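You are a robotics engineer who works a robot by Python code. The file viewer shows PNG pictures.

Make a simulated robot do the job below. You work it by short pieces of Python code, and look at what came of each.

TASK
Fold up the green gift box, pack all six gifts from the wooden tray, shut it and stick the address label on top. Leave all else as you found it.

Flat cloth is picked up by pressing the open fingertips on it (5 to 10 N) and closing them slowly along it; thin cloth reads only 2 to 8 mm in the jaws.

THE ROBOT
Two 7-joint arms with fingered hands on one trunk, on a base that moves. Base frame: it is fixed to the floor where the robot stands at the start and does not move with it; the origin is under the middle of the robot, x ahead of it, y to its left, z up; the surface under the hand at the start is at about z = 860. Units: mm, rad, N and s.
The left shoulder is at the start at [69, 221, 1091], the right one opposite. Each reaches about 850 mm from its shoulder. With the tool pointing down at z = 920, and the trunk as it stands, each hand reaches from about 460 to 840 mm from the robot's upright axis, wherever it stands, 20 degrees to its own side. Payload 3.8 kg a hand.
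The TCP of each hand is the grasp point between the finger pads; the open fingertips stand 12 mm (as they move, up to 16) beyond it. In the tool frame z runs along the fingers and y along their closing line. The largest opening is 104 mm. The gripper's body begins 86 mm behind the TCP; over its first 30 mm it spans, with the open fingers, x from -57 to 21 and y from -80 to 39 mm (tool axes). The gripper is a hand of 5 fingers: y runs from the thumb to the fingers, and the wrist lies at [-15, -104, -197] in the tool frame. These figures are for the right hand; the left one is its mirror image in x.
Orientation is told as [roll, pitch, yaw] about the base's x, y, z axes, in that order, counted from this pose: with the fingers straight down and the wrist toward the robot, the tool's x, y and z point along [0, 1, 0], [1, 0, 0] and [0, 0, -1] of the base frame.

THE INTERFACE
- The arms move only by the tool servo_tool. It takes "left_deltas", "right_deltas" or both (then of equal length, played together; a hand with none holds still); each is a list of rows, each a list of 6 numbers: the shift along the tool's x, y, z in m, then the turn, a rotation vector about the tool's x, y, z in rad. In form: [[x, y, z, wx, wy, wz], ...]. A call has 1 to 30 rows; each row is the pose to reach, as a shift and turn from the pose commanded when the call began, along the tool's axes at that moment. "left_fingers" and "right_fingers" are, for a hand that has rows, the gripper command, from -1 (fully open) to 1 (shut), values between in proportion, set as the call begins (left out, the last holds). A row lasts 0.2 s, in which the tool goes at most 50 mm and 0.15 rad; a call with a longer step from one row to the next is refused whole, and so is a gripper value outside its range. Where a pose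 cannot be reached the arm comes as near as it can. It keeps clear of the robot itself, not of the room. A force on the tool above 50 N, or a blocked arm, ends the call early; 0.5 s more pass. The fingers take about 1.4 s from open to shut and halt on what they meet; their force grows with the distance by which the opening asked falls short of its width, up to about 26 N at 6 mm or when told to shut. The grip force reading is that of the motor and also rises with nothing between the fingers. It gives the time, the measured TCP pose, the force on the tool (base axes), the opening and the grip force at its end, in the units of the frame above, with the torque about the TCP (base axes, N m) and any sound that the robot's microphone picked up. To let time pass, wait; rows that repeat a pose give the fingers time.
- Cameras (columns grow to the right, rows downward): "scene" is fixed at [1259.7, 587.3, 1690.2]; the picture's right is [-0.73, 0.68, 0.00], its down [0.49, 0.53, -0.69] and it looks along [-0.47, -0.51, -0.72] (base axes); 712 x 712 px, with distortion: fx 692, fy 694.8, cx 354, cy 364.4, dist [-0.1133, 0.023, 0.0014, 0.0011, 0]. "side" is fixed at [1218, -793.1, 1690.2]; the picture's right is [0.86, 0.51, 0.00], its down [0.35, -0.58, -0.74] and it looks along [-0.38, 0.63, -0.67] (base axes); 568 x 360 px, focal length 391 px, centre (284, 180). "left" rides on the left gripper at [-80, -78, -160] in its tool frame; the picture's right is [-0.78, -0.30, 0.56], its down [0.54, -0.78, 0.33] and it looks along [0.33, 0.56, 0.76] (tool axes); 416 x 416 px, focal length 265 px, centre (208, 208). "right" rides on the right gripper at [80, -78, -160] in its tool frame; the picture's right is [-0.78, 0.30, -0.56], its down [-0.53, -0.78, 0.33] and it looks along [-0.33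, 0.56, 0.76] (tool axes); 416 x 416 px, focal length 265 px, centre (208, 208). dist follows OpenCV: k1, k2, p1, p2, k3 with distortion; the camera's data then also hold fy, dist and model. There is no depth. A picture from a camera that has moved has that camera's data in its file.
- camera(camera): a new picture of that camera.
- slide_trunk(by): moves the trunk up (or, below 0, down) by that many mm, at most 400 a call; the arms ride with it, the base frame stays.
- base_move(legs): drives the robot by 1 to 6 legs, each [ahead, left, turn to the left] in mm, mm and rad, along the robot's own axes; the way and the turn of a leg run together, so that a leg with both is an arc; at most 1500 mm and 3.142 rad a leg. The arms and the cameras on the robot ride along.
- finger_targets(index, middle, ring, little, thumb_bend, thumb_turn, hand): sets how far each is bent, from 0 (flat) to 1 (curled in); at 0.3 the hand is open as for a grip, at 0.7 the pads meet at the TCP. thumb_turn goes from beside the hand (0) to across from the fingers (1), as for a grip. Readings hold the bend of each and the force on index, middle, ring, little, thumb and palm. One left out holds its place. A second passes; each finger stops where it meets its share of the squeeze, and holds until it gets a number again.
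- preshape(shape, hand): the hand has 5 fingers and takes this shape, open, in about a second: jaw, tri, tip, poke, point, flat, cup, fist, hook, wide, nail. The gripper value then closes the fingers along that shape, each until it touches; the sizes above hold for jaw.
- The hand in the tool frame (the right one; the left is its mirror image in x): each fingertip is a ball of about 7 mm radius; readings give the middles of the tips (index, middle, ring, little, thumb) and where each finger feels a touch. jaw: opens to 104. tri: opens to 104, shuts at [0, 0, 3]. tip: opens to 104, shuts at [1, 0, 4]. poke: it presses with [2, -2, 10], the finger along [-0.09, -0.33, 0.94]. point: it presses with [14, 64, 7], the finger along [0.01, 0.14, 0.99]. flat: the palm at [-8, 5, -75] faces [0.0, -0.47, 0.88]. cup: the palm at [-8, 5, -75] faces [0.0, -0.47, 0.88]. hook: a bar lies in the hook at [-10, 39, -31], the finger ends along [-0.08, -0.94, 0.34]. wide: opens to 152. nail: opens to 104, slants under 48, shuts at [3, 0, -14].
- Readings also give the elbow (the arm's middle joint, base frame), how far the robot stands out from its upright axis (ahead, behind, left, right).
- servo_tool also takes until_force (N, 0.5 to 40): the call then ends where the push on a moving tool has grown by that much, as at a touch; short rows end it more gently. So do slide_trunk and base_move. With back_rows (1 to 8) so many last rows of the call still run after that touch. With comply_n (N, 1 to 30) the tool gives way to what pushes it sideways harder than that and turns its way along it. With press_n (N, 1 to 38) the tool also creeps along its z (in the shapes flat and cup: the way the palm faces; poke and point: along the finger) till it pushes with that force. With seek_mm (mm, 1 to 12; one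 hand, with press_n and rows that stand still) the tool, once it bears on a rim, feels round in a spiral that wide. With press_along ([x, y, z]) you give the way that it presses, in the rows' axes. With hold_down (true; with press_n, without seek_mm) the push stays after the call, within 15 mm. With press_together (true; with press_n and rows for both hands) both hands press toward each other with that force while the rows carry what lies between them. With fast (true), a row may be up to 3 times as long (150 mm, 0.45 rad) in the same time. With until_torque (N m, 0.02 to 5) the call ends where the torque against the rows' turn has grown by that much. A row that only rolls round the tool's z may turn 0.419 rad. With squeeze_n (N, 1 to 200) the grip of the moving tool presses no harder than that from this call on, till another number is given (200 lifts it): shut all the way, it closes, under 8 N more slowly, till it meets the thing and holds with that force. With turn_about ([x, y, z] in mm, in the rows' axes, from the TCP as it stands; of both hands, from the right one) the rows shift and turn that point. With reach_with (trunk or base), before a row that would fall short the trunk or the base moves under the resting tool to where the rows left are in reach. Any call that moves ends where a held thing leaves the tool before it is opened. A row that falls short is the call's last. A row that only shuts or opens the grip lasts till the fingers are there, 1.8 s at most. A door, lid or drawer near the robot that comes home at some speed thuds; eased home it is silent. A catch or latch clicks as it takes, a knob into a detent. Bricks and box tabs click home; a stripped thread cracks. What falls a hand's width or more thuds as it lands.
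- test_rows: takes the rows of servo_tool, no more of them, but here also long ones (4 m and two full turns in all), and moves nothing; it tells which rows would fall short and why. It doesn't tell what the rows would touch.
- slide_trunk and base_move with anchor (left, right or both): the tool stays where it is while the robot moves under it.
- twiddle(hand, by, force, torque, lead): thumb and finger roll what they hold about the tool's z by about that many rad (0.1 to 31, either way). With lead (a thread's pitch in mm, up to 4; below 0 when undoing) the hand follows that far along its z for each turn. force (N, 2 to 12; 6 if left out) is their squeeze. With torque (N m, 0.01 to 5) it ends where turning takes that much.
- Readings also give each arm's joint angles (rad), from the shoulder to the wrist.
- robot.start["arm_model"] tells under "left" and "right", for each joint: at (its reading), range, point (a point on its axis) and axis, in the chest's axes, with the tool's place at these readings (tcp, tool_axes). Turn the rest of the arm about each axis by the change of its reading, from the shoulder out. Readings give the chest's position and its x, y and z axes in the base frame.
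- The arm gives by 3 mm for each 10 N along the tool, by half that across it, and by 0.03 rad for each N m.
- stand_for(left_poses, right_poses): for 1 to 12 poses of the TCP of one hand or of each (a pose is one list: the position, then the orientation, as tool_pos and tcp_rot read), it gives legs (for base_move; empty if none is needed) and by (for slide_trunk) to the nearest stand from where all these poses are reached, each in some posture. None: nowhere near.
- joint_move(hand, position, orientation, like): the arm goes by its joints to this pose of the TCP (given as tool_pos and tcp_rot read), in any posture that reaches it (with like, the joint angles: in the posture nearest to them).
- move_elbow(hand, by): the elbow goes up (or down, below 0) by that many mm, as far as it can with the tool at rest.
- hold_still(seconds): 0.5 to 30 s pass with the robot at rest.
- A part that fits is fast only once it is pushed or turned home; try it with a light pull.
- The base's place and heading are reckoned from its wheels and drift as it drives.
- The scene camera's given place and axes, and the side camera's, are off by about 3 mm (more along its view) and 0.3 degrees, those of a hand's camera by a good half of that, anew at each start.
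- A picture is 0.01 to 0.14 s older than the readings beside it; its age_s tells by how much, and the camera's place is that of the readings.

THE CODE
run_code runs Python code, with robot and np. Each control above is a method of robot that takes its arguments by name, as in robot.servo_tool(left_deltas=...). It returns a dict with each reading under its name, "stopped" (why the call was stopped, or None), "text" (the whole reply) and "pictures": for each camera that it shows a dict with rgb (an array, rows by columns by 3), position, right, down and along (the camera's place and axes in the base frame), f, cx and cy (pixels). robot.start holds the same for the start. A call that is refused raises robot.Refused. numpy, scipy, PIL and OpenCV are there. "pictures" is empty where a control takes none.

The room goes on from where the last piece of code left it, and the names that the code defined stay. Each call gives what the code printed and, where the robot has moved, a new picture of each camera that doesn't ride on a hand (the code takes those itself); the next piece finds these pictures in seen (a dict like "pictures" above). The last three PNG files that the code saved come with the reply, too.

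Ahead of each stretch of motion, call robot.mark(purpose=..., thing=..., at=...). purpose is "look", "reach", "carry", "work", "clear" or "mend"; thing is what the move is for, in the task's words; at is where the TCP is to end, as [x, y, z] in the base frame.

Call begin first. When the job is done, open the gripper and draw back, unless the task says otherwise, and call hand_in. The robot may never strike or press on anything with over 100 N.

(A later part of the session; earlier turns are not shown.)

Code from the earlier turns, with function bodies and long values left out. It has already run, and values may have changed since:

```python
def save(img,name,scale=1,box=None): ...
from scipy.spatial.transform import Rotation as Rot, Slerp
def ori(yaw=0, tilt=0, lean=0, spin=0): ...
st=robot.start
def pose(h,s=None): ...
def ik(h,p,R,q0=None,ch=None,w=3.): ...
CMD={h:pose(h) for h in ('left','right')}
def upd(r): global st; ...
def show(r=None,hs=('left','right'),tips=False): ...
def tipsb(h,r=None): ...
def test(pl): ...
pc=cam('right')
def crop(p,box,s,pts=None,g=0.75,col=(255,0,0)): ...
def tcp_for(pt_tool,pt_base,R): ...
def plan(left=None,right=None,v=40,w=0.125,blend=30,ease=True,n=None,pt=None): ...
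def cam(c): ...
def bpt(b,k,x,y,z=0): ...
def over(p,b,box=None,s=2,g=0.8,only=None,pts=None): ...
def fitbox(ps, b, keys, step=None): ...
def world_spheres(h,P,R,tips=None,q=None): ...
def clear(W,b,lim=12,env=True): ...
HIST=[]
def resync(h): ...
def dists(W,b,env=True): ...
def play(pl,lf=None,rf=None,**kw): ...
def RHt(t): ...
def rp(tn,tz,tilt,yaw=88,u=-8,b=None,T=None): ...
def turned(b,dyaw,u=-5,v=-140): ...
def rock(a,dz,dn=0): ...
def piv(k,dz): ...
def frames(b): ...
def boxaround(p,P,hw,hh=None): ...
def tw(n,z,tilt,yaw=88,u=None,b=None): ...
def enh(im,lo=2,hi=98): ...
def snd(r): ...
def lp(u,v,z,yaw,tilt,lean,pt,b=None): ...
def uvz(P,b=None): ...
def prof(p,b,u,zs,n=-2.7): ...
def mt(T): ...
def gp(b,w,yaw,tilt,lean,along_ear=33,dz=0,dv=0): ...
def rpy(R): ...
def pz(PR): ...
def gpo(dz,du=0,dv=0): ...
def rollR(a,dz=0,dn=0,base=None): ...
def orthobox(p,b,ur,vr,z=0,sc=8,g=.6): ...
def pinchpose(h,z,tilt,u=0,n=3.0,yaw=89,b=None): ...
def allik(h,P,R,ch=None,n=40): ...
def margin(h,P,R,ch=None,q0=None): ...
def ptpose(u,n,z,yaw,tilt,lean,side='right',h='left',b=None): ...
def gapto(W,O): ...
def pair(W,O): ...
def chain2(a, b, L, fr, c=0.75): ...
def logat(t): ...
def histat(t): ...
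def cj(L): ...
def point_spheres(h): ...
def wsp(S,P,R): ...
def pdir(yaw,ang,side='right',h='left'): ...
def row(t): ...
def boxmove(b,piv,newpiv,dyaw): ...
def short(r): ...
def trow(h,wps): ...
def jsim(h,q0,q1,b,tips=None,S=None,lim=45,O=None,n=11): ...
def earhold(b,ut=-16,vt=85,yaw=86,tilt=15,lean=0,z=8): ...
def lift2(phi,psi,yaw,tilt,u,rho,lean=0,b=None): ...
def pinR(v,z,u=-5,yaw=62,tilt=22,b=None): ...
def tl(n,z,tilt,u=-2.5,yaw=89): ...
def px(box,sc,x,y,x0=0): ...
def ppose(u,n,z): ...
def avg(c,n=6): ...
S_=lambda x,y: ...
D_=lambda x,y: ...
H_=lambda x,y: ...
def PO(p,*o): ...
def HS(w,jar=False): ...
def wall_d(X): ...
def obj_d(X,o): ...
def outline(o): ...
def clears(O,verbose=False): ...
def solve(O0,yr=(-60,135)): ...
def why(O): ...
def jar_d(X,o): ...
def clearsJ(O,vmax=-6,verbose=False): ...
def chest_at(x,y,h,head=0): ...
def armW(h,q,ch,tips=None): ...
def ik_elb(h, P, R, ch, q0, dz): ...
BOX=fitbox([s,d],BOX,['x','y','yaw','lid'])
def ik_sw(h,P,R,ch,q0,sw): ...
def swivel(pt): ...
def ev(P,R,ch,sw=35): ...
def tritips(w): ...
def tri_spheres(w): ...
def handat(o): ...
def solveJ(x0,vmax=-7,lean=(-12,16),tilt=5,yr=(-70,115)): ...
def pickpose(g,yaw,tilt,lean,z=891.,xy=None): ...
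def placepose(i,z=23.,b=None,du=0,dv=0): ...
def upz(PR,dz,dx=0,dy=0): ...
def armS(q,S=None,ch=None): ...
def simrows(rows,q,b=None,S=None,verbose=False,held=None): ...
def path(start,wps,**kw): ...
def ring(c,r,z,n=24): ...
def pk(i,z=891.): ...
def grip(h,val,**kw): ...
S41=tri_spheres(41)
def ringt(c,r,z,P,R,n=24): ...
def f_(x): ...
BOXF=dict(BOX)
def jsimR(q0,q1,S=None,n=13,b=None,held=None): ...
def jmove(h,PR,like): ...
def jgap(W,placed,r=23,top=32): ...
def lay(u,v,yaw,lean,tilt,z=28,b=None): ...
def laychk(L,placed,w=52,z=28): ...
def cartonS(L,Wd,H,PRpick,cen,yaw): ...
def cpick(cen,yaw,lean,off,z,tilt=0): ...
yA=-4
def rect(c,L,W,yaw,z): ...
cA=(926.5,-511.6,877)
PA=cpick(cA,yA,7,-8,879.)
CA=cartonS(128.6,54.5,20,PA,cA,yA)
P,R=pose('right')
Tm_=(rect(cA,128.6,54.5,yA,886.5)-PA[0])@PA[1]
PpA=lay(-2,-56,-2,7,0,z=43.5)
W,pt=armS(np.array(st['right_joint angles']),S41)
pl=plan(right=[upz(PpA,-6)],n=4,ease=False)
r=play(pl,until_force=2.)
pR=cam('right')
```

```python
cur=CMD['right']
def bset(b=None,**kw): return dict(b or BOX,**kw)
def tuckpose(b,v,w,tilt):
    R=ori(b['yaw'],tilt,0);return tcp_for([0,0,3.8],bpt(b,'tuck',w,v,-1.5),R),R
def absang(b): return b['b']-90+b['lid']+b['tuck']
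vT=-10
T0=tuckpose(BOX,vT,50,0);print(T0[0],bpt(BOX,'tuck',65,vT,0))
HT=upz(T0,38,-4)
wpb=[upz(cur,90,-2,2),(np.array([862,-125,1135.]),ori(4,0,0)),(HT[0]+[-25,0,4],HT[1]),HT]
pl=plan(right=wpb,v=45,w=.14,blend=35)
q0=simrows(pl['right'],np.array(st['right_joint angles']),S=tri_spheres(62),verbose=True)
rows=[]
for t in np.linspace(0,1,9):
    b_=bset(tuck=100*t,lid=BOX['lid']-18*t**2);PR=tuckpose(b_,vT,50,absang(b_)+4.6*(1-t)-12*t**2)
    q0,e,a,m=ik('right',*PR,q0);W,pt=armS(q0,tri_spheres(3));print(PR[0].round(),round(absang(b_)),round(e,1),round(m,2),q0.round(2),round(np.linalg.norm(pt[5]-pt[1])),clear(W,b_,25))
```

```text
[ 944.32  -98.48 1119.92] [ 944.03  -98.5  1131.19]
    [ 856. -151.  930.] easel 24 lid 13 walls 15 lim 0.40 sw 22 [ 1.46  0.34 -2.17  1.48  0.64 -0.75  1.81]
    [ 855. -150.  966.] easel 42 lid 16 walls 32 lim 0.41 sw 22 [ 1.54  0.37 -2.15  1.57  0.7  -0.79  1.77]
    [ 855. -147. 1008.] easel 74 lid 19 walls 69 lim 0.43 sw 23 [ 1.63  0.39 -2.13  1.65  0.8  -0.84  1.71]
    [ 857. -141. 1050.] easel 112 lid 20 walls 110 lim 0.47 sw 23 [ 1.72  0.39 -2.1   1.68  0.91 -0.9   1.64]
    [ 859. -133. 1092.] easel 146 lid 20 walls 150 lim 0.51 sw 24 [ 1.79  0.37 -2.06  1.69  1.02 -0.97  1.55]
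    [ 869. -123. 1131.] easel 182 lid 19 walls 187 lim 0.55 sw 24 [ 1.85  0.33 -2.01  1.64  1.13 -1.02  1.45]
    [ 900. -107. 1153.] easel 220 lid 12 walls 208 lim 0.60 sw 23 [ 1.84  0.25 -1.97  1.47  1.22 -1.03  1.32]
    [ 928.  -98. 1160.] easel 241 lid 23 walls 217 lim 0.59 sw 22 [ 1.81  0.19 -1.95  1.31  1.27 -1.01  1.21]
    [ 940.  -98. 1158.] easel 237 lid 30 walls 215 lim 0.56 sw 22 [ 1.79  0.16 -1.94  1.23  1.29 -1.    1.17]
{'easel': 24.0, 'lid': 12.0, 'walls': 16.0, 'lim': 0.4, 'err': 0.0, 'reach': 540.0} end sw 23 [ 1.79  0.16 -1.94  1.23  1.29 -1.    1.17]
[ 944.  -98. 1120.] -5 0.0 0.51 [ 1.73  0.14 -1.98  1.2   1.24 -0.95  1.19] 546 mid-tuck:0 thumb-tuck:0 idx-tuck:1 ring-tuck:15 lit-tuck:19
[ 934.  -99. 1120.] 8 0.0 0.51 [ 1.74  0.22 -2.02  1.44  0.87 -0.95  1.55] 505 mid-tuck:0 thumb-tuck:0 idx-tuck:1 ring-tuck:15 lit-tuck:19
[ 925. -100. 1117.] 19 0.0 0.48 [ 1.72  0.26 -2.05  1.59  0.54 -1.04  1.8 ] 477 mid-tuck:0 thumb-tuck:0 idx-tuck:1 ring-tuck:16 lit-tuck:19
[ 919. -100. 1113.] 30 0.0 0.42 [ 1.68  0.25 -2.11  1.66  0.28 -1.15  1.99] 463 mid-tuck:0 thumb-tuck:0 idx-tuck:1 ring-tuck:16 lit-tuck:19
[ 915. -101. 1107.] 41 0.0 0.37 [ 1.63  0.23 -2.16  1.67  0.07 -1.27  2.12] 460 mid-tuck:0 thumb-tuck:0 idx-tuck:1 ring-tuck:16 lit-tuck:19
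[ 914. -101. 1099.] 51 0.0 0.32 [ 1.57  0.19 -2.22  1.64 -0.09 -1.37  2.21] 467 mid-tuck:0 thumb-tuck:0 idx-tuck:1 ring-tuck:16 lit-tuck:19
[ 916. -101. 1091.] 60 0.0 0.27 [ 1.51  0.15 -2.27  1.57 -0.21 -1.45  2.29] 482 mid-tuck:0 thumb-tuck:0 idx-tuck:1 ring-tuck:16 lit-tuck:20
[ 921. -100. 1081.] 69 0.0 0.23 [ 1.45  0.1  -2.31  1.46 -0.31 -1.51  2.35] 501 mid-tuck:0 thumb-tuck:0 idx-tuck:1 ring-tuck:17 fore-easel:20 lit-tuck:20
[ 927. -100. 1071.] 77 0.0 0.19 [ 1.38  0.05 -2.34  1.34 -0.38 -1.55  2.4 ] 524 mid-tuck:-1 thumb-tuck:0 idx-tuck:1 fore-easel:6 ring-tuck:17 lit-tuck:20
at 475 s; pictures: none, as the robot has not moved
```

```python
vT=45
T0=tuckpose(BOX,vT,50,0)
HT=upz(T0,36,-4)
wpb=[upz(cur,90,-2,2),(np.array([856,-85,1135.]),ori(4,0,0)),(HT[0]+[-25,-3,6],HT[1]),HT]
pl=plan(right=wpb,v=45,w=.14,blend=35)
q0=simrows(pl['right'],np.array(st['right_joint angles']),S=tri_spheres(62),verbose=True)
for t in np.linspace(0,1,9):
    b_=bset(tuck=100*t,lid=BOX['lid']-18*t**2);PR=tuckpose(b_,vT,50,absang(b_)+4.6*(1-t)-15*t**2)
    q0,e,a,m=ik('right',*PR,q0);W,pt=armS(q0,tri_spheres(3));print(PR[0].round(),round(absang(b_)),round(e,1),round(m,2),q0.round(2),round(np.linalg.norm(pt[5]-pt[1])),round(dists(W,b_)['easel'].min()),clear(W,b_,15))
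WL=world_spheres('left',*pose('left'),q=np.array(st['left_joint angles']));print(gapto(W,WL))
```

```text
[ 856. -151.  929.] easel 23 lid 13 walls 15 lim 0.40 sw 22 [ 1.45  0.33 -2.17  1.48  0.63 -0.74  1.81]
    [ 855. -150.  962.] easel 40 lid 16 walls 30 lim 0.41 sw 22 [ 1.53  0.37 -2.16  1.56  0.69 -0.78  1.77]
    [ 854. -146. 1002.] easel 69 lid 19 walls 63 lim 0.43 sw 23 [ 1.61  0.39 -2.13  1.64  0.78 -0.83  1.73]
    [ 855. -132. 1038.] easel 104 lid 21 walls 98 lim 0.47 sw 23 [ 1.69  0.36 -2.1   1.66  0.88 -0.9   1.67]
    [ 855. -114. 1074.] easel 141 lid 22 walls 133 lim 0.51 sw 23 [ 1.75  0.32 -2.06  1.66  0.98 -0.97  1.61]
    [ 856.  -97. 1110.] easel 176 lid 24 walls 168 lim 0.55 sw 23 [ 1.8   0.27 -2.01  1.63  1.08 -1.03  1.54]
    [ 870.  -76. 1140.] easel 216 lid 18 walls 195 lim 0.60 sw 23 [ 1.82  0.2  -1.96  1.52  1.17 -1.07  1.44]
    [ 900.  -56. 1155.] easel 237 lid 12 walls 209 lim 0.50 sw 22 [ 1.8   0.1  -1.93  1.33  1.23 -1.07  1.32]
    [ 925.  -45. 1159.] easel 233 lid 22 walls 216 lim 0.43 sw 21 [ 1.77  0.03 -1.91  1.16  1.27 -1.05  1.22]
    [ 936.  -44. 1156.] easel 226 lid 29 walls 213 lim 0.40 sw 21 [ 1.75 -0.   -1.91  1.08  1.29 -1.04  1.17]
{'easel': 24.0, 'lid': 13.0, 'walls': 15.0, 'lim': 0.4, 'err': 0.0, 'reach': 563.0} end sw 21 [ 1.75 -0.   -1.91  1.08  1.29 -1.04  1.17]
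[ 940.  -44. 1120.] -5 0.0 0.35 [ 1.68 -0.02 -1.94  1.04  1.25 -0.99  1.19] 568 207 mid-tuck:0 thumb-tuck:0 idx-tuck:1
[ 929.  -44. 1120.] 8 0.0 0.43 [ 1.72  0.05 -2.    1.3   0.91 -0.98  1.54] 529 196 mid-tuck:0 thumb-tuck:0 idx-tuck:1
[ 921.  -45. 1117.] 19 0.0 0.45 [ 1.71  0.08 -2.05  1.46  0.61 -1.06  1.81] 503 171 mid-tuck:0 thumb-tuck:0 idx-tuck:1
[ 915.  -46. 1113.] 30 0.0 0.43 [ 1.68  0.07 -2.11  1.53  0.38 -1.17  2.  ] 489 143 mid-tuck:0 thumb-tuck:0 idx-tuck:1
[ 911.  -46. 1107.] 41 0.0 0.37 [ 1.64  0.05 -2.17  1.54  0.19 -1.28  2.13] 486 120 mid-tuck:0 thumb-tuck:0 idx-tuck:1
[ 910.  -46. 1099.] 51 0.0 0.31 [ 1.59  0.01 -2.23  1.51  0.05 -1.37  2.22] 492 98 mid-tuck:0 thumb-tuck:0 idx-tuck:1
[ 912.  -46. 1091.] 60 0.0 0.25 [ 1.53 -0.03 -2.28  1.45 -0.06 -1.44  2.29] 504 79 mid-tuck:0 thumb-tuck:0 idx-tuck:1
[ 917.  -45. 1081.] 69 0.0 0.2 [ 1.47 -0.08 -2.33  1.35 -0.14 -1.49  2.35] 521 64 mid-tuck:-1 thumb-tuck:0 idx-tuck:1
[ 923.  -45. 1071.] 77 0.0 0.16 [ 1.4  -0.12 -2.37  1.24 -0.2  -1.51  2.39] 540 51 mid-tuck:-1 thumb-tuck:0 idx-tuck:1
170.0853964389401
at 475 s; pictures: none, as the robot has not moved
```

```python
robot.mark(purpose='clear',thing='dried apples carton (gift)',at=[float(x) for x in upz(cur,90,-2,2)[0].round()])
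r=grip('right',-0.17);show(r,('right',))
assert r['right_grip_width']>57
robot.mark(purpose='reach',thing='tuck flap of the green gift box',at=[float(x) for x in T0[0].round()])
r=play(pl);show(r,('right',));print(resync('right'))
pR=avg('right',3);s=avg('scene',3);d=avg('side',3)
save(over(pR,BOX,s=2.4,g=.65),'a.png');save(over(s,BOXF,(100,200,370,450),3.6),'b.png');save(over(d,BOXF,(235,90,385,260),5.5),'c.png')
```

```text
t 476.3 stopped None | sound []
  right pos [855.1, -152.1, 909.8] rot [0.12, -0.003, 0.041] F [0.0, -0.3, 0.5] w 60.4 ff [0.0, 0.0, 0.0, 0.0, 0.0, 0.0] q [ 1.41  0.32 -2.17  1.43  0.6  -0.72  1.83] elb [ 630. -422. 1307.]
t 478.8 stopped None | sound []
  right pos [936.1, -43.3, 1156.6] rot [0.0, 0.002, 0.072] F [-0.1, -0.4, 0.2] w 60.4 ff [0.0, 0.0, 0.0, 0.0, 0.0, 0.0] q [ 1.75 -0.   -1.91  1.08  1.29 -1.04  1.17] elb [ 641. -325. 1411.]
[ 0.2 -0.3 -0.6]
at 479 s; pictures: scene, side, a.png, b.png, c.png
```

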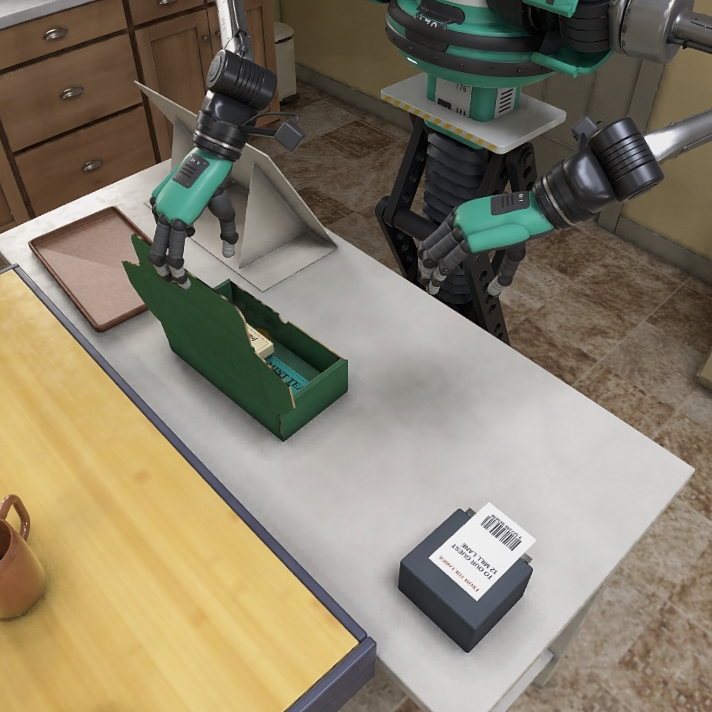

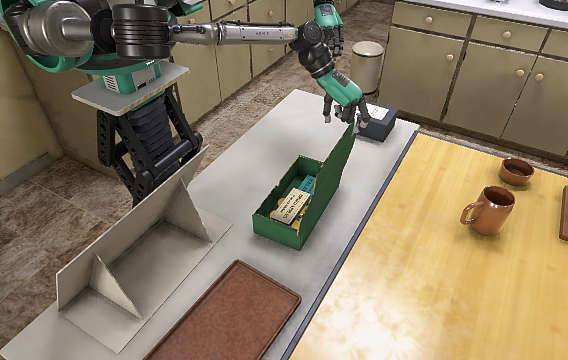

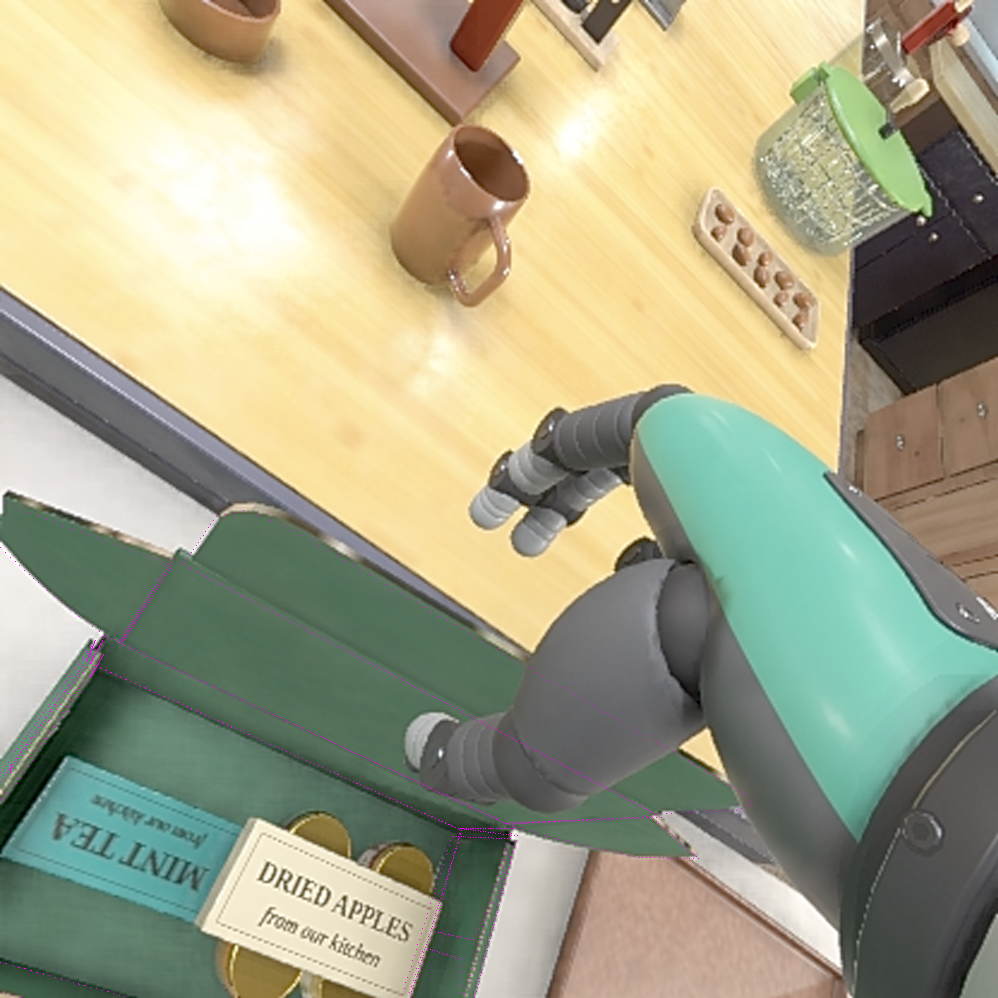

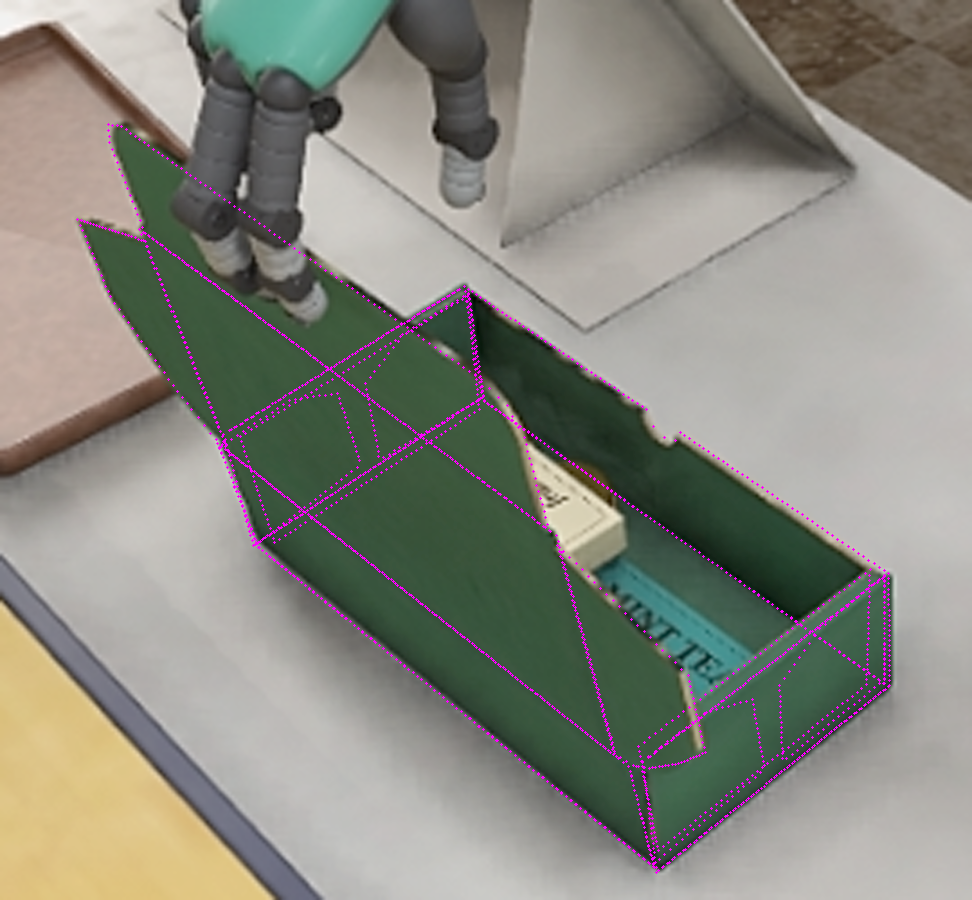

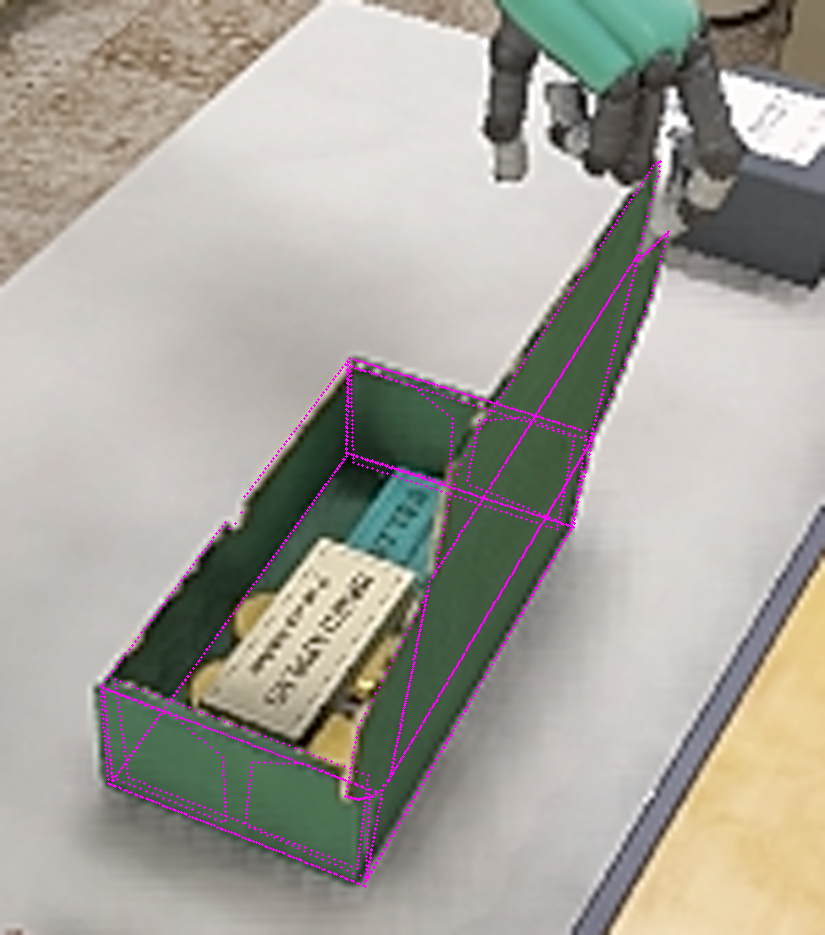

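```python
def bf(b): return dict(b,x=b['x']-3.0,y=b['y']-.2)
T0=tuckpose(BOX,vT,50,0)
pl=plan(right=[T0],n=3)
r=play(pl,rf=0.45);show(r,('right',))
r=grip('right',1,squeeze_n=22);show(r,('right',));print(r['right_fingertips'],r['right_touch'])
pR=avg('right',3);save(over(pR,BOX,(60,150,300,380),4,g=.65),'a.png')
```

```text
t 479.9 stopped None | sound []
  right pos [941.4, -42.4, 1119.5] rot [0.002, 0.0, 0.072] F [-0.4, -0.3, -1.3] w 29.2 ff [0.1, 0.0, 0.0, 0.0, 0.0, 0.1] q [ 1.68 -0.03 -1.93  1.03  1.24 -0.99  1.18] elb [ 642. -320. 1390.]
t 481.7 stopped None | sound []
  right pos [941.1, -42.9, 1119.2] rot [0.002, 0.0, 0.072] F [0.3, 0.4, 0.7] w 0.2 ff [14.6, 8.0, 0.0, 0.0, 22.2, 0.0] q [ 1.68 -0.02 -1.93  1.03  1.24 -0.99  1.19] elb [ 642. -324. 1391.]
[[11.2, 1.5, 4.0], [-12.3, 2.5, 3.3], [-24.6, -6.9, -58.2], [-36.1, -7.6, -64.3], [1.1, -8.1, 2.1]] [[12.6, -2.1, 3.4], [-12.0, -1.7, 2.4], None, None, [0.9, -5.4, 3.5]]
at 482 s; pictures: scene, side, a.png
```

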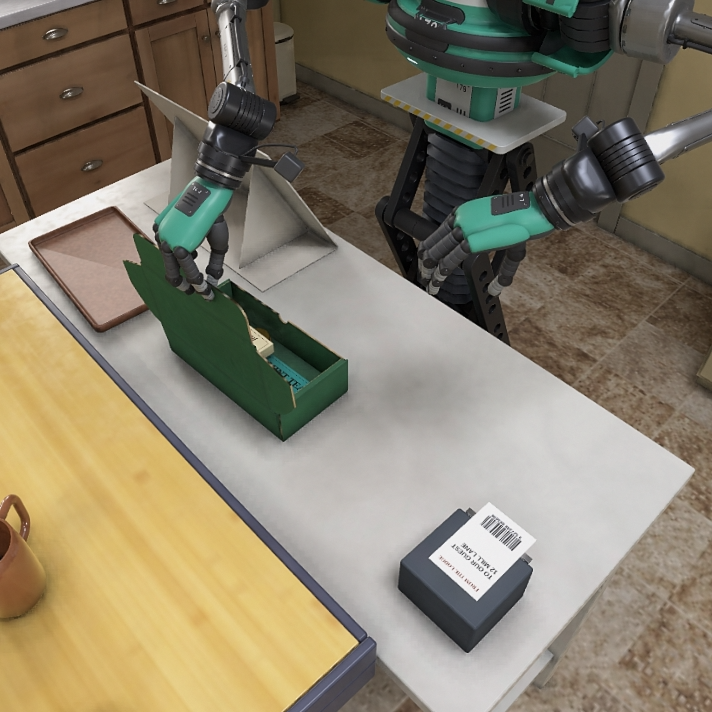

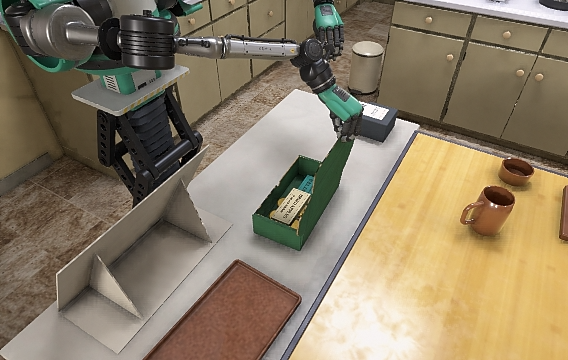

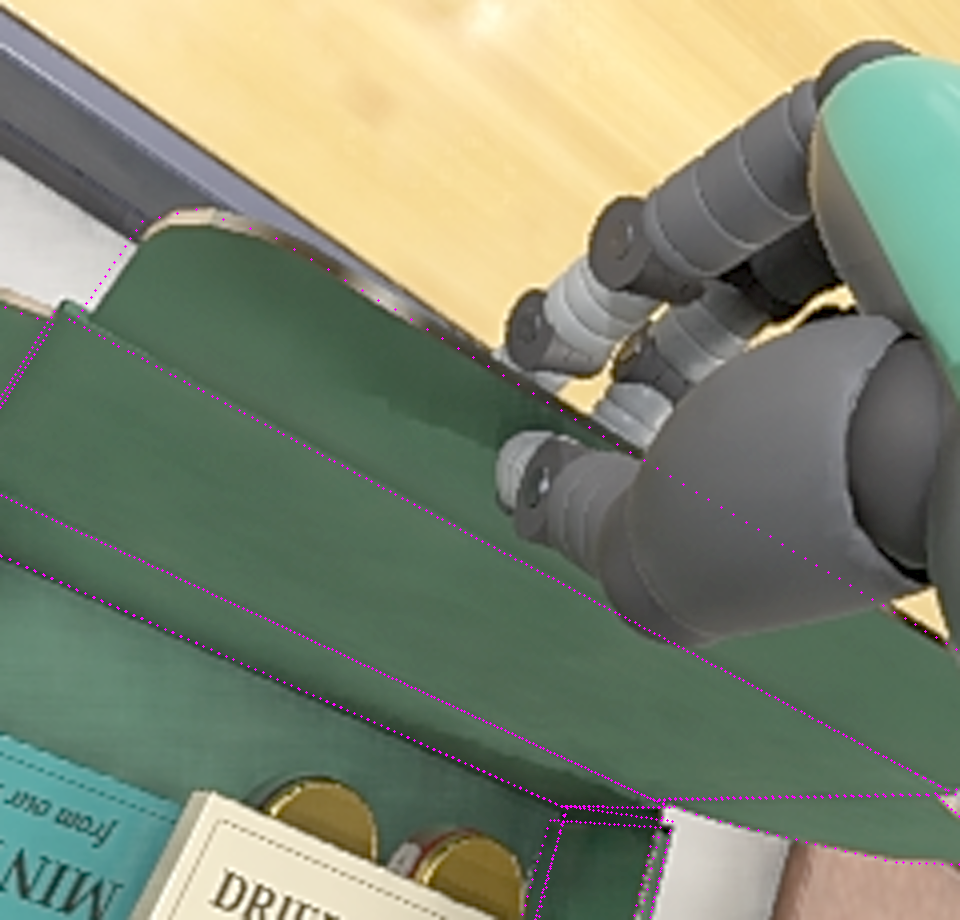

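```python
print(resync('right'))
GT=np.array([0,-3.6,3.2])
def tuckpose(b,v,w,tilt):
    R=ori(b['yaw'],tilt,0);return tcp_for(GT,bpt(b,'tuck',w,v,-1.5),R),R
def tstate(t):
    b_=bset(tuck=100*t,lid=BOX['lid']-18*t**2);return b_,tuckpose(b_,vT+.5,49.7,absang(b_)+4.6*(1-t)-12*t**2)
rows=[tstate(t)[1] for t in [.06,.14,.23,.32,.41,.5,.58,.65,.7]]
print([round(Rot.from_matrix(a[1].T@b_[1]).magnitude(),3) for a,b_ in zip([CMD['right']]+rows,rows)])
rows=[tstate(t)[1] for t in [.04,.1,.17,.24,.31,.38,.45,.52,.59,.66,.7]]
pl={'right':rows};r=test(pl)
robot.mark(purpose='work',thing='tuck flap of the green gift box',at=[float(x) for x in tstate(1)[1][0].round()])
r=play(pl);show(r,('right',));print(r['right_ft_torque'],r['right_fingertips'],r['right_touch'])
pR=avg('right',3);s=avg('scene',3);d=avg('side',3)
Bn=tstate(.7)[0]
save(over(pR,Bn,s=2.4,g=.65),'a.png');save(over(s,bf(Bn),(100,200,370,450),3.6),'b.png');save(over(d,bf(Bn),(235,90,385,260),5.5),'c.png')
```

```text
[-1.1 -0.5  1. ]
[0.098, 0.125, 0.132, 0.124, 0.115, 0.107, 0.088, 0.071, 0.048]
11 rows: every row is in reach
right fingertips at the last pose, as now bent (base frame): [[918.0, -33.0, 1096.0], [919.0, -57.0, 1097.0], [866.0, -74.0, 1126.0], [861.0, -86.0, 1130.0], [910.0, -45.0, 1088.0]]
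t 484.4 stopped None | sound []
  right pos [911.9, -43.3, 1104.9] rot [0.009, -0.922, 0.078] F [-1.2, -1.6, 13.6] w 0.3 ff [12.0, 13.8, 0.0, 0.0, 18.7, 0.0] q [ 1.35  0.12 -2.01  1.48 -0.28 -1.39  2.06] elb [ 635. -363. 1294.]
[-0.03, -0.05, -0.01] [[4.8, 6.7, 5.0], [-8.7, 7.0, 4.7], [-24.5, -4.7, -65.3], [-37.1, -5.0, -69.8], [0.0, -3.9, 0.6]] [[5.2, 3.3, 4.4], [-8.9, 2.8, 2.9], None, None, [-1.0, 1.2, 2.1]]
at 484 s; pictures: scene, side, a.png, b.png, c.png
```

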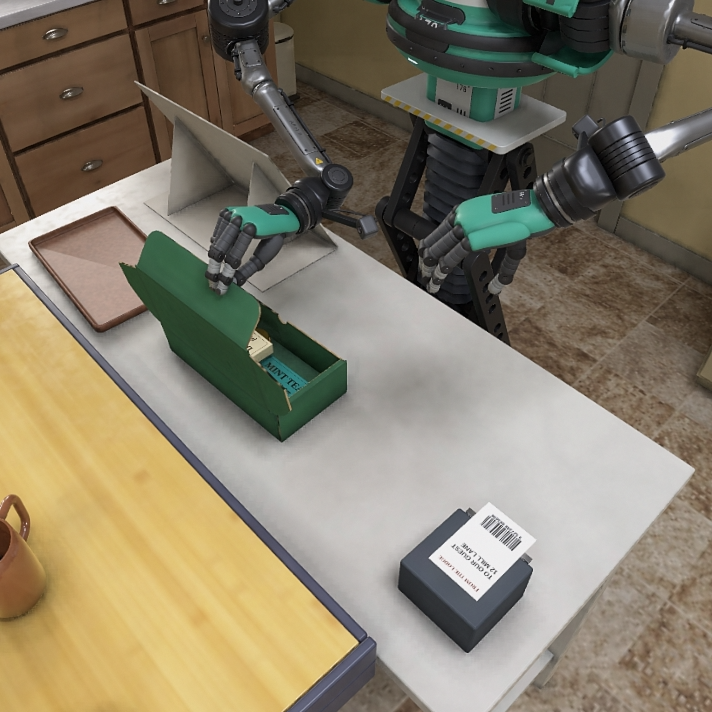

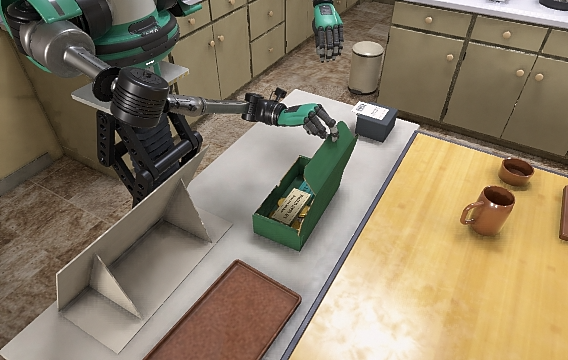

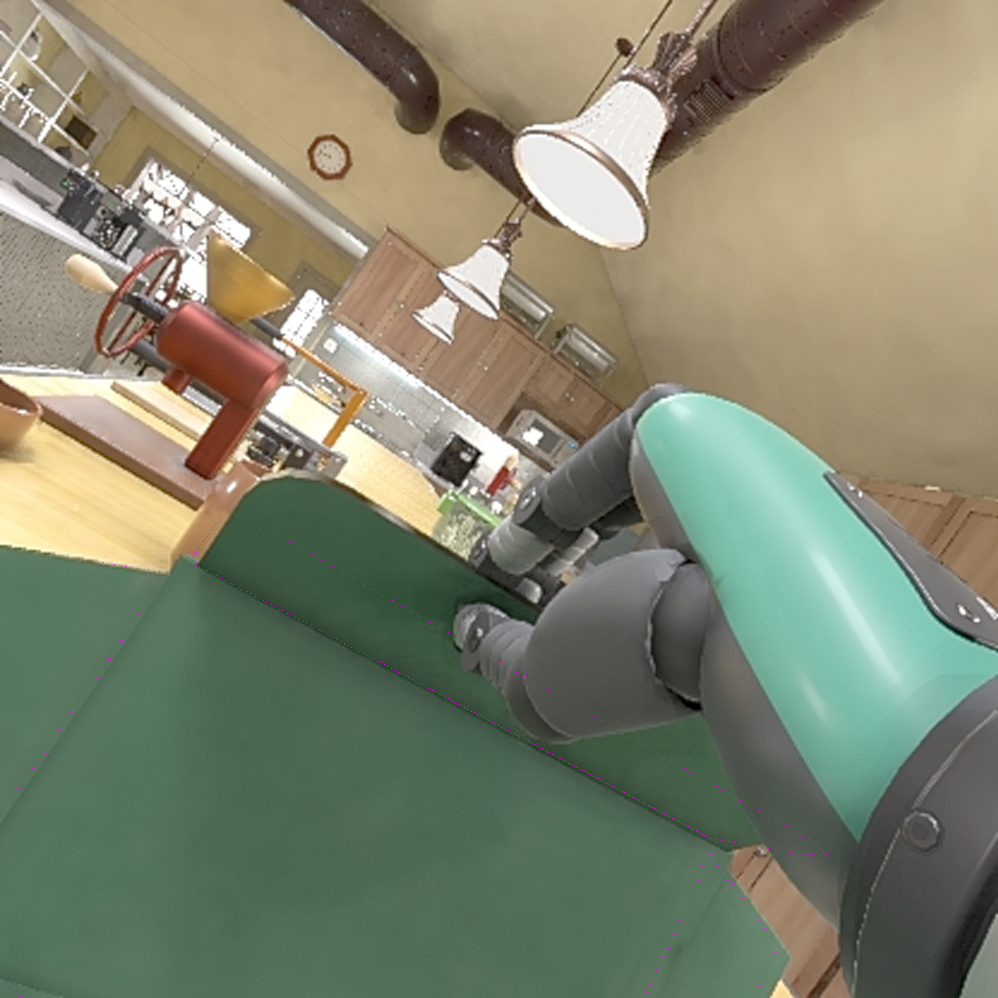

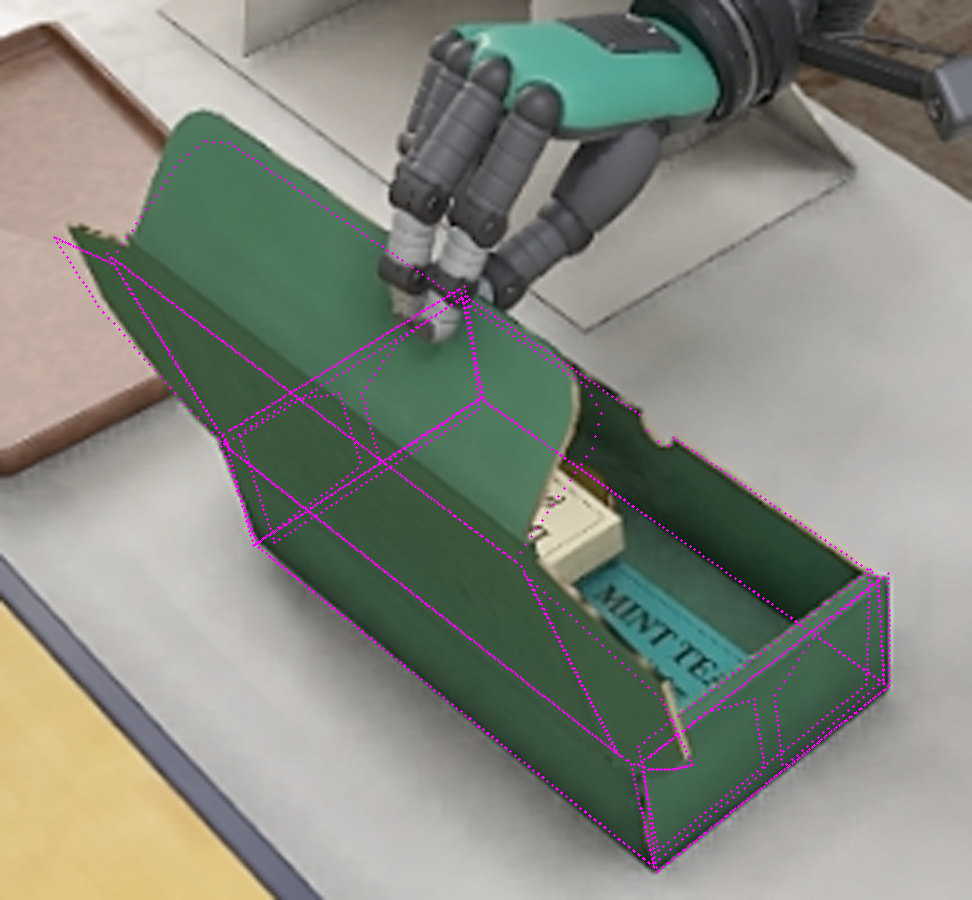

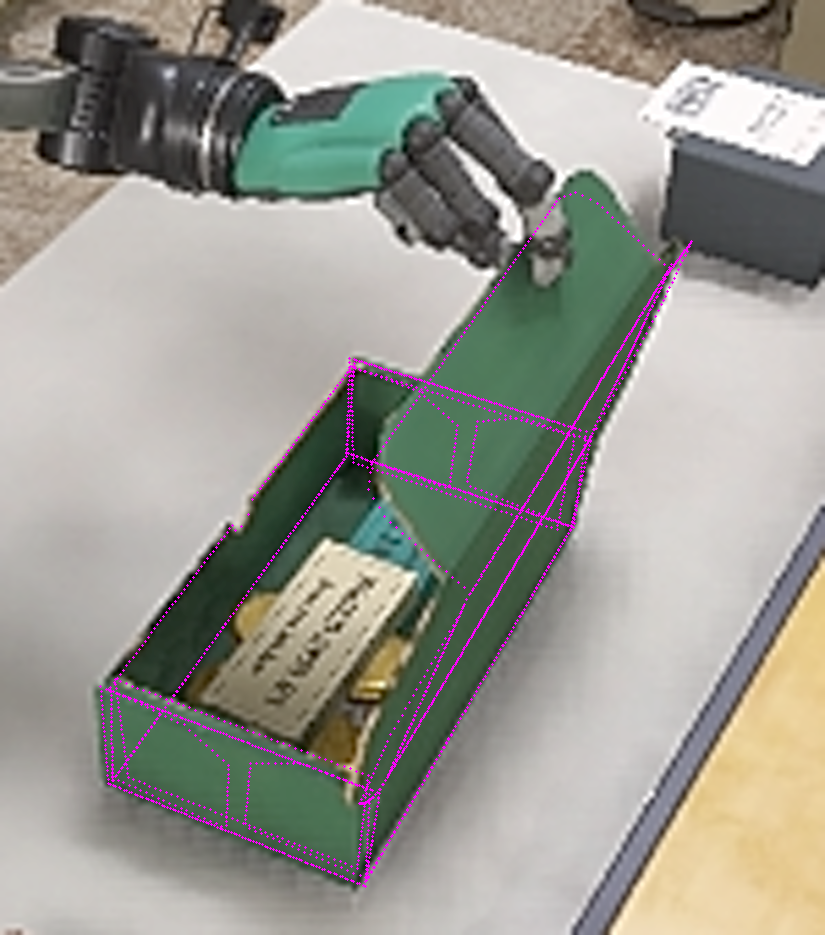

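```python
def fitb(b,keys,ps=None):
    c_=fitbox(ps or [s,d],bf(b),keys);return dict(c_,x=c_['x']+3.0,y=c_['y']+.2)
Bn=fitb(bset(tuck=50,lid=-4),['x','y','yaw','lid','tuck'])
save(over(pR,Bn,s=2.4,g=.65),'a.png');save(over(s,bf(Bn),(100,200,370,450),3.6),'b.png')
r=upd(robot.hold_still(seconds=0.5));show(r,('right',));print(r['right_mean force'],r['right_ft_torque'],r['right_fingertips'],r['right_touch'])
P,R=pose('right');print(P,CMD['right'][0],bpt(Bn,'tuck',0,vT),bpt(Bn,'lid',0,vT))
Fi=np.linalg.inv(frames(Bn)['tuck']);print((Fi@np.c_[tipsb('right'),np.ones(5)].T).T[:,:3].round(1))
```

```text
{'x': 851.1, 'y': -95.7, 'yaw': 3.5, 'lid': -6.3, 'tuck': 54.8} 2110
t 484.9 stopped None | sound []
  right pos [911.6, -43.3, 1104.7] rot [0.009, -0.922, 0.078] F [-1.1, -0.9, 12.7] w 0.3 ff [11.9, 13.7, 0.1, 0.1, 18.7, 0.0] q [ 1.35  0.12 -2.01  1.48 -0.28 -1.4   2.06] elb [ 635. -363. 1294.]
[-0.74, -0.98, 12.79] [-0.03, -0.11, -0.03] [[4.8, 6.7, 5.0], [-8.7, 7.0, 4.7], [-24.5, -4.7, -65.3], [-37.1, -5.0, -69.8], [0.0, -3.9, 0.6]] [[5.0, 2.3, 4.0], [-9.2, 2.9, 2.3], None, None, [-1.2, 0.9, 2.6]]
[ 911.6  -43.3 1104.7] [ 913.96  -45.1  1096.63] [ 949.4   -44.59 1064.68] [925.67 -46.04 933.83]
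[[ 51.1  53.6  -8.5]
 [ 51.1  40.1  -8.9]
 [118.3  22.6  12.6]
 [122.5   9.9  13.4]
 [ 53.8  48.6   2.6]]
at 485 s; pictures: scene, side, a.png, b.png
```

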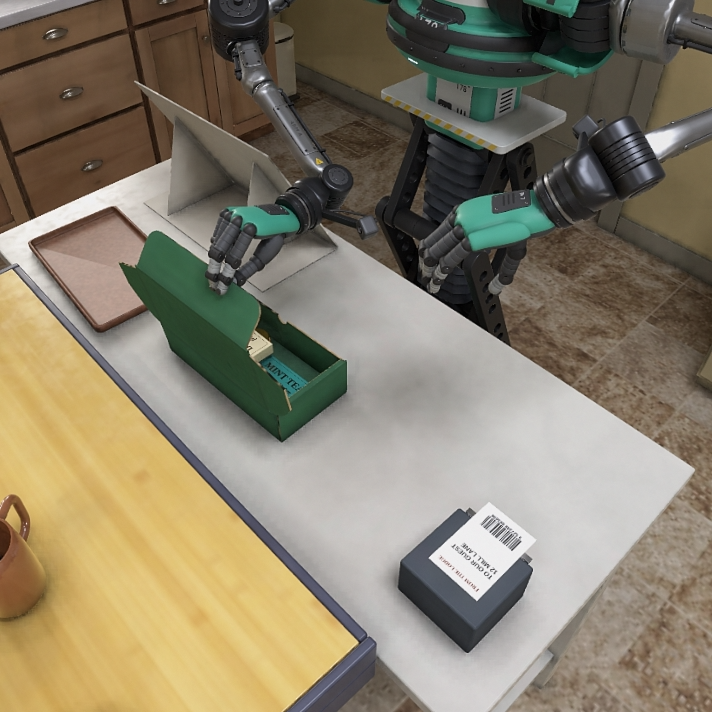

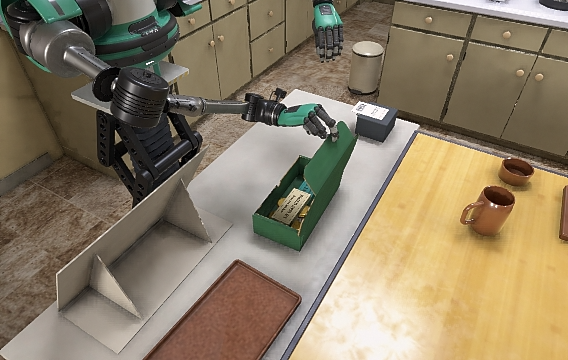

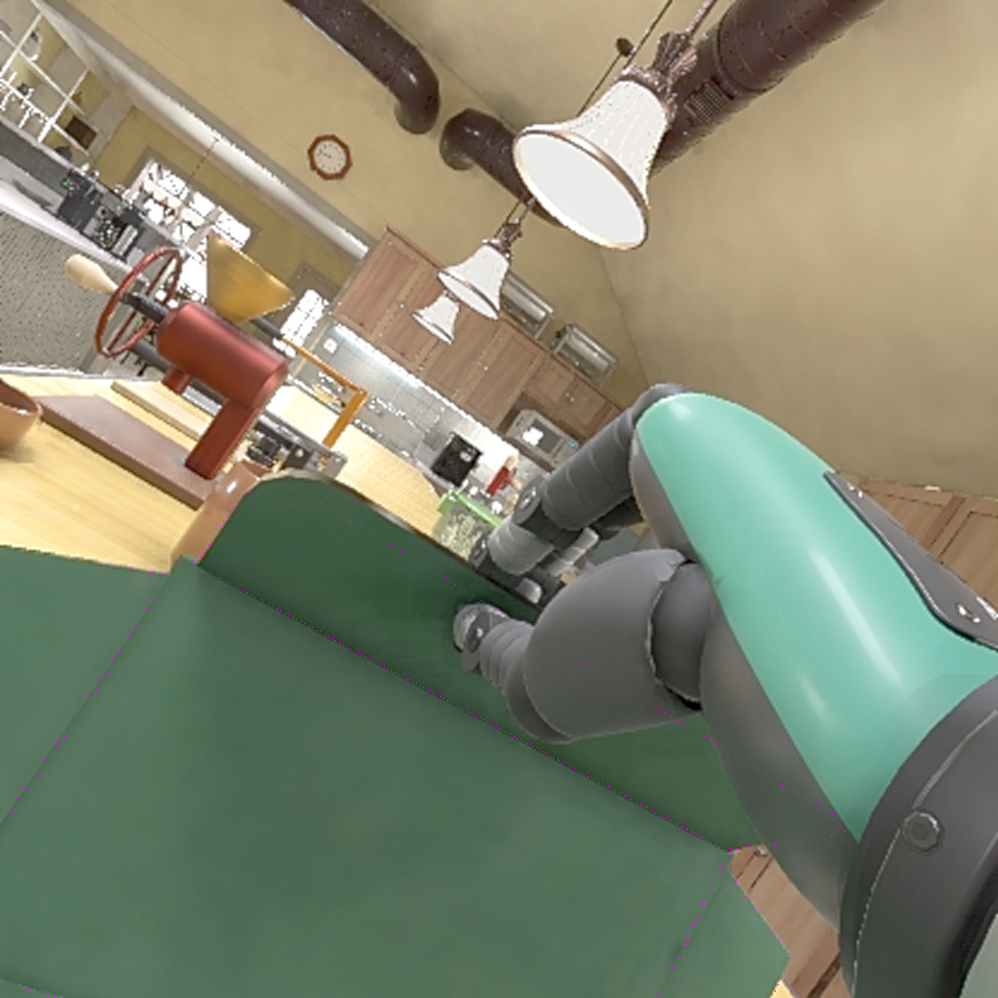

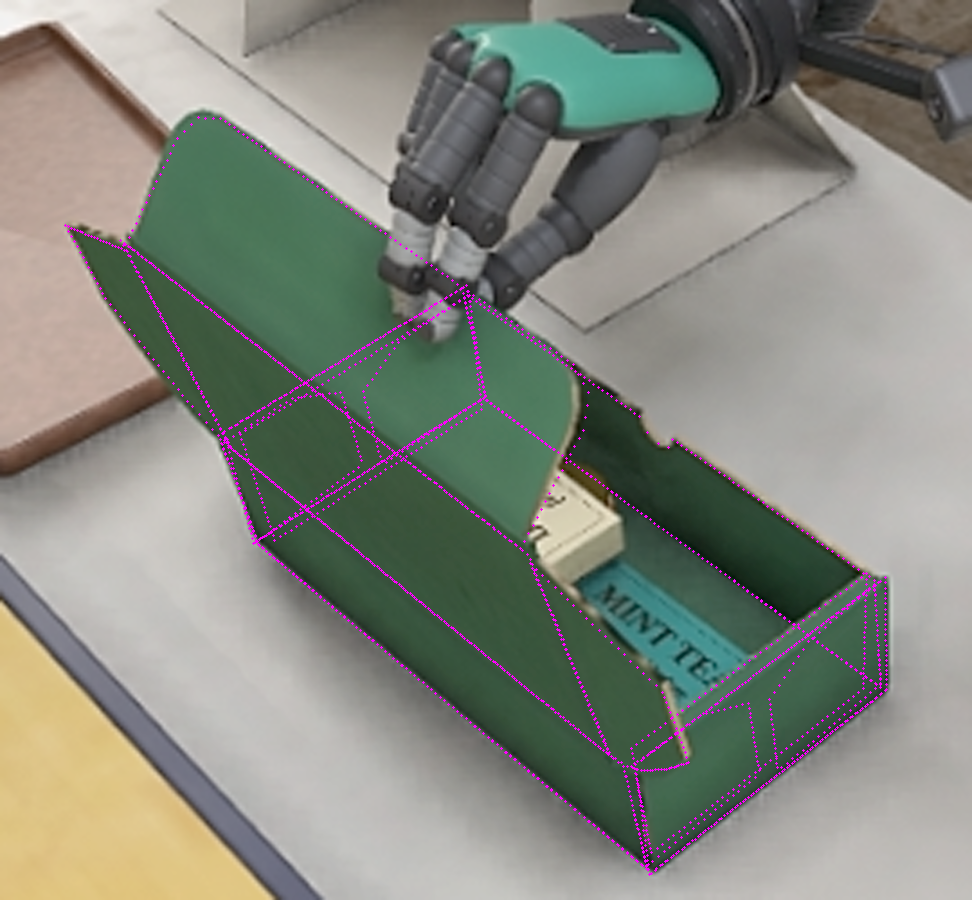

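```python
BOX.update(x=853.8,y=-95.5,yaw=3.7)
def tstate2(th,lid,tilt):
    b_=bset(tuck=th,lid=lid);return b_,tuckpose(b_,vT+.5,51,tilt)
seq=[(76,-10,56),(84,-11.5,60),(92,-13,64),(98,-14,67),(101,-14.5,68)]
rows=[tstate2(*a)[1] for a in seq]
q0=np.array(st['right_joint angles'])
for a in seq+[(115,-16,74)]:
    b_,PR=tstate2(*a);q0,e,an,m=ik('right',*PR,q0);W,pt=armS(q0,tri_spheres(3));print(PR[0].round(),round(e,1),round(m,2),q0.round(2),round(dists(W,b_)['easel'].min()),clear(W,b_,15))
```

```text
[ 912.  -46. 1093.] 0.0 0.45 [ 1.32  0.08 -2.04  1.41 -0.34 -1.43  2.1 ] 50 thumb-tuck:-4 mid-tuck:3 idx-tuck:4
[ 913.  -46. 1087.] 0.0 0.42 [ 1.28  0.05 -2.08  1.35 -0.42 -1.47  2.15] 39 thumb-tuck:-4 mid-tuck:3 idx-tuck:4
[ 914.  -46. 1080.] 0.0 0.39 [ 1.25  0.02 -2.11  1.28 -0.48 -1.5   2.2 ] 30 thumb-tuck:-4 mid-tuck:3 idx-tuck:4
[ 915.  -46. 1075.] 0.0 0.36 [ 1.22 -0.01 -2.13  1.21 -0.53 -1.52  2.24] 25 thumb-tuck:-4 mid-tuck:3 idx-tuck:4
[ 915.  -46. 1073.] 0.0 0.35 [ 1.2  -0.02 -2.14  1.18 -0.54 -1.52  2.26] 23 thumb-tuck:-4 mid-tuck:3 idx-tuck:4
[ 918.  -46. 1060.] 0.0 0.28 [ 1.12 -0.1  -2.19  0.99 -0.63 -1.55  2.35] 20 thumb-tuck:-4 mid-tuck:2 idx-tuck:3
at 485 s; pictures: none, as the robot has not moved
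```

```python
seq=[(75,-10,55),(83,-11.5,57),(91,-13,58.5),(98,-14,60),(103,-15,60.5),(105,-15,61)]
rows=[tstate2(*a)[1] for a in seq]
q0=np.array(st['right_joint angles'])
for a in seq:
    b_,PR=tstate2(*a);q0,e,an,m=ik('right',*PR,q0);W,pt=armS(q0,tri_spheres(3));print(PR[0].round(),round(e,1),round(m,2),round(dists(W,b_)['easel'].min()))
r=play({'right':rows});show(r,('right',));print(r['right_ft_torque'],r['right_fingertips'],r['right_touch'])
pR=avg('right',3);s=avg('scene',3);d=avg('side',3)
Bn=fitb(bset(tuck=90,lid=-13),['x','y','yaw','lid','tuck'])
save(over(pR,Bn,s=2.4,g=.65),'a.png');save(over(s,bf(Bn),(100,200,370,450),3.6),'b.png');save(over(d,bf(Bn),(150,80,400,260),4),'c.png')
def moments(h,b,F=None,T=None):
    P=pose(h)[0];F=-np.array(F if F is not None else st[h+'_ft_force']);T=-np.array(T if T is not None else st[h+'_ft_torque']);o={}
    for k in('lid','tuck'):
        M=frames(b)[k];o[k]=round(float(-(np.cross((P-M[:3,3])/1000,F)+T)@M[:3,1]),3)
    return o
print(moments('right',Bn));W,pt=armS(np.array(st['right_joint angles']));print('easel',dists(W,Bn)['easel'].min())
```

```text
[ 913.  -46. 1094.] 0.0 0.46 52
[ 913.  -46. 1088.] 0.0 0.44 45
[ 915.  -46. 1081.] 0.0 0.42 39
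[ 915.  -46. 1075.] 0.0 0.41 34
[ 917.  -46. 1071.] 0.0 0.4 31
[ 917.  -46. 1069.] 0.0 0.39 29
t 486.4 stopped None | sound []
  right pos [915.4, -43.1, 1075.2] rot [0.001, -1.084, 0.077] F [-1.5, 3.4, 8.9] w 0.5 ff [13.0, 16.0, 0.0, 0.0, 20.1, 0.0] q [ 1.21  0.05 -2.04  1.29 -0.52 -1.45  2.16] elb [ 622. -346. 1256.]
[-0.12, -0.27, 0.06] [[4.8, 4.8, 4.3], [-14.2, 6.0, 3.2], [-24.5, -4.7, -65.3], [-37.1, -5.0, -69.8], [-1.8, -6.2, 2.3]] [[4.3, 1.7, 5.1], [-16.4, 3.0, 8.0], None, None, [-2.2, -2.7, 1.2]]
{'x': 852.2, 'y': -96.9, 'yaw': 4.2, 'lid': -13.1, 'tuck': 92.2} 2515
{'lid': -0.343, 'tuck': 0.163}
easel 26.400253539519753
at 487 s; pictures: scene, side, a.png, b.png, c.png
```

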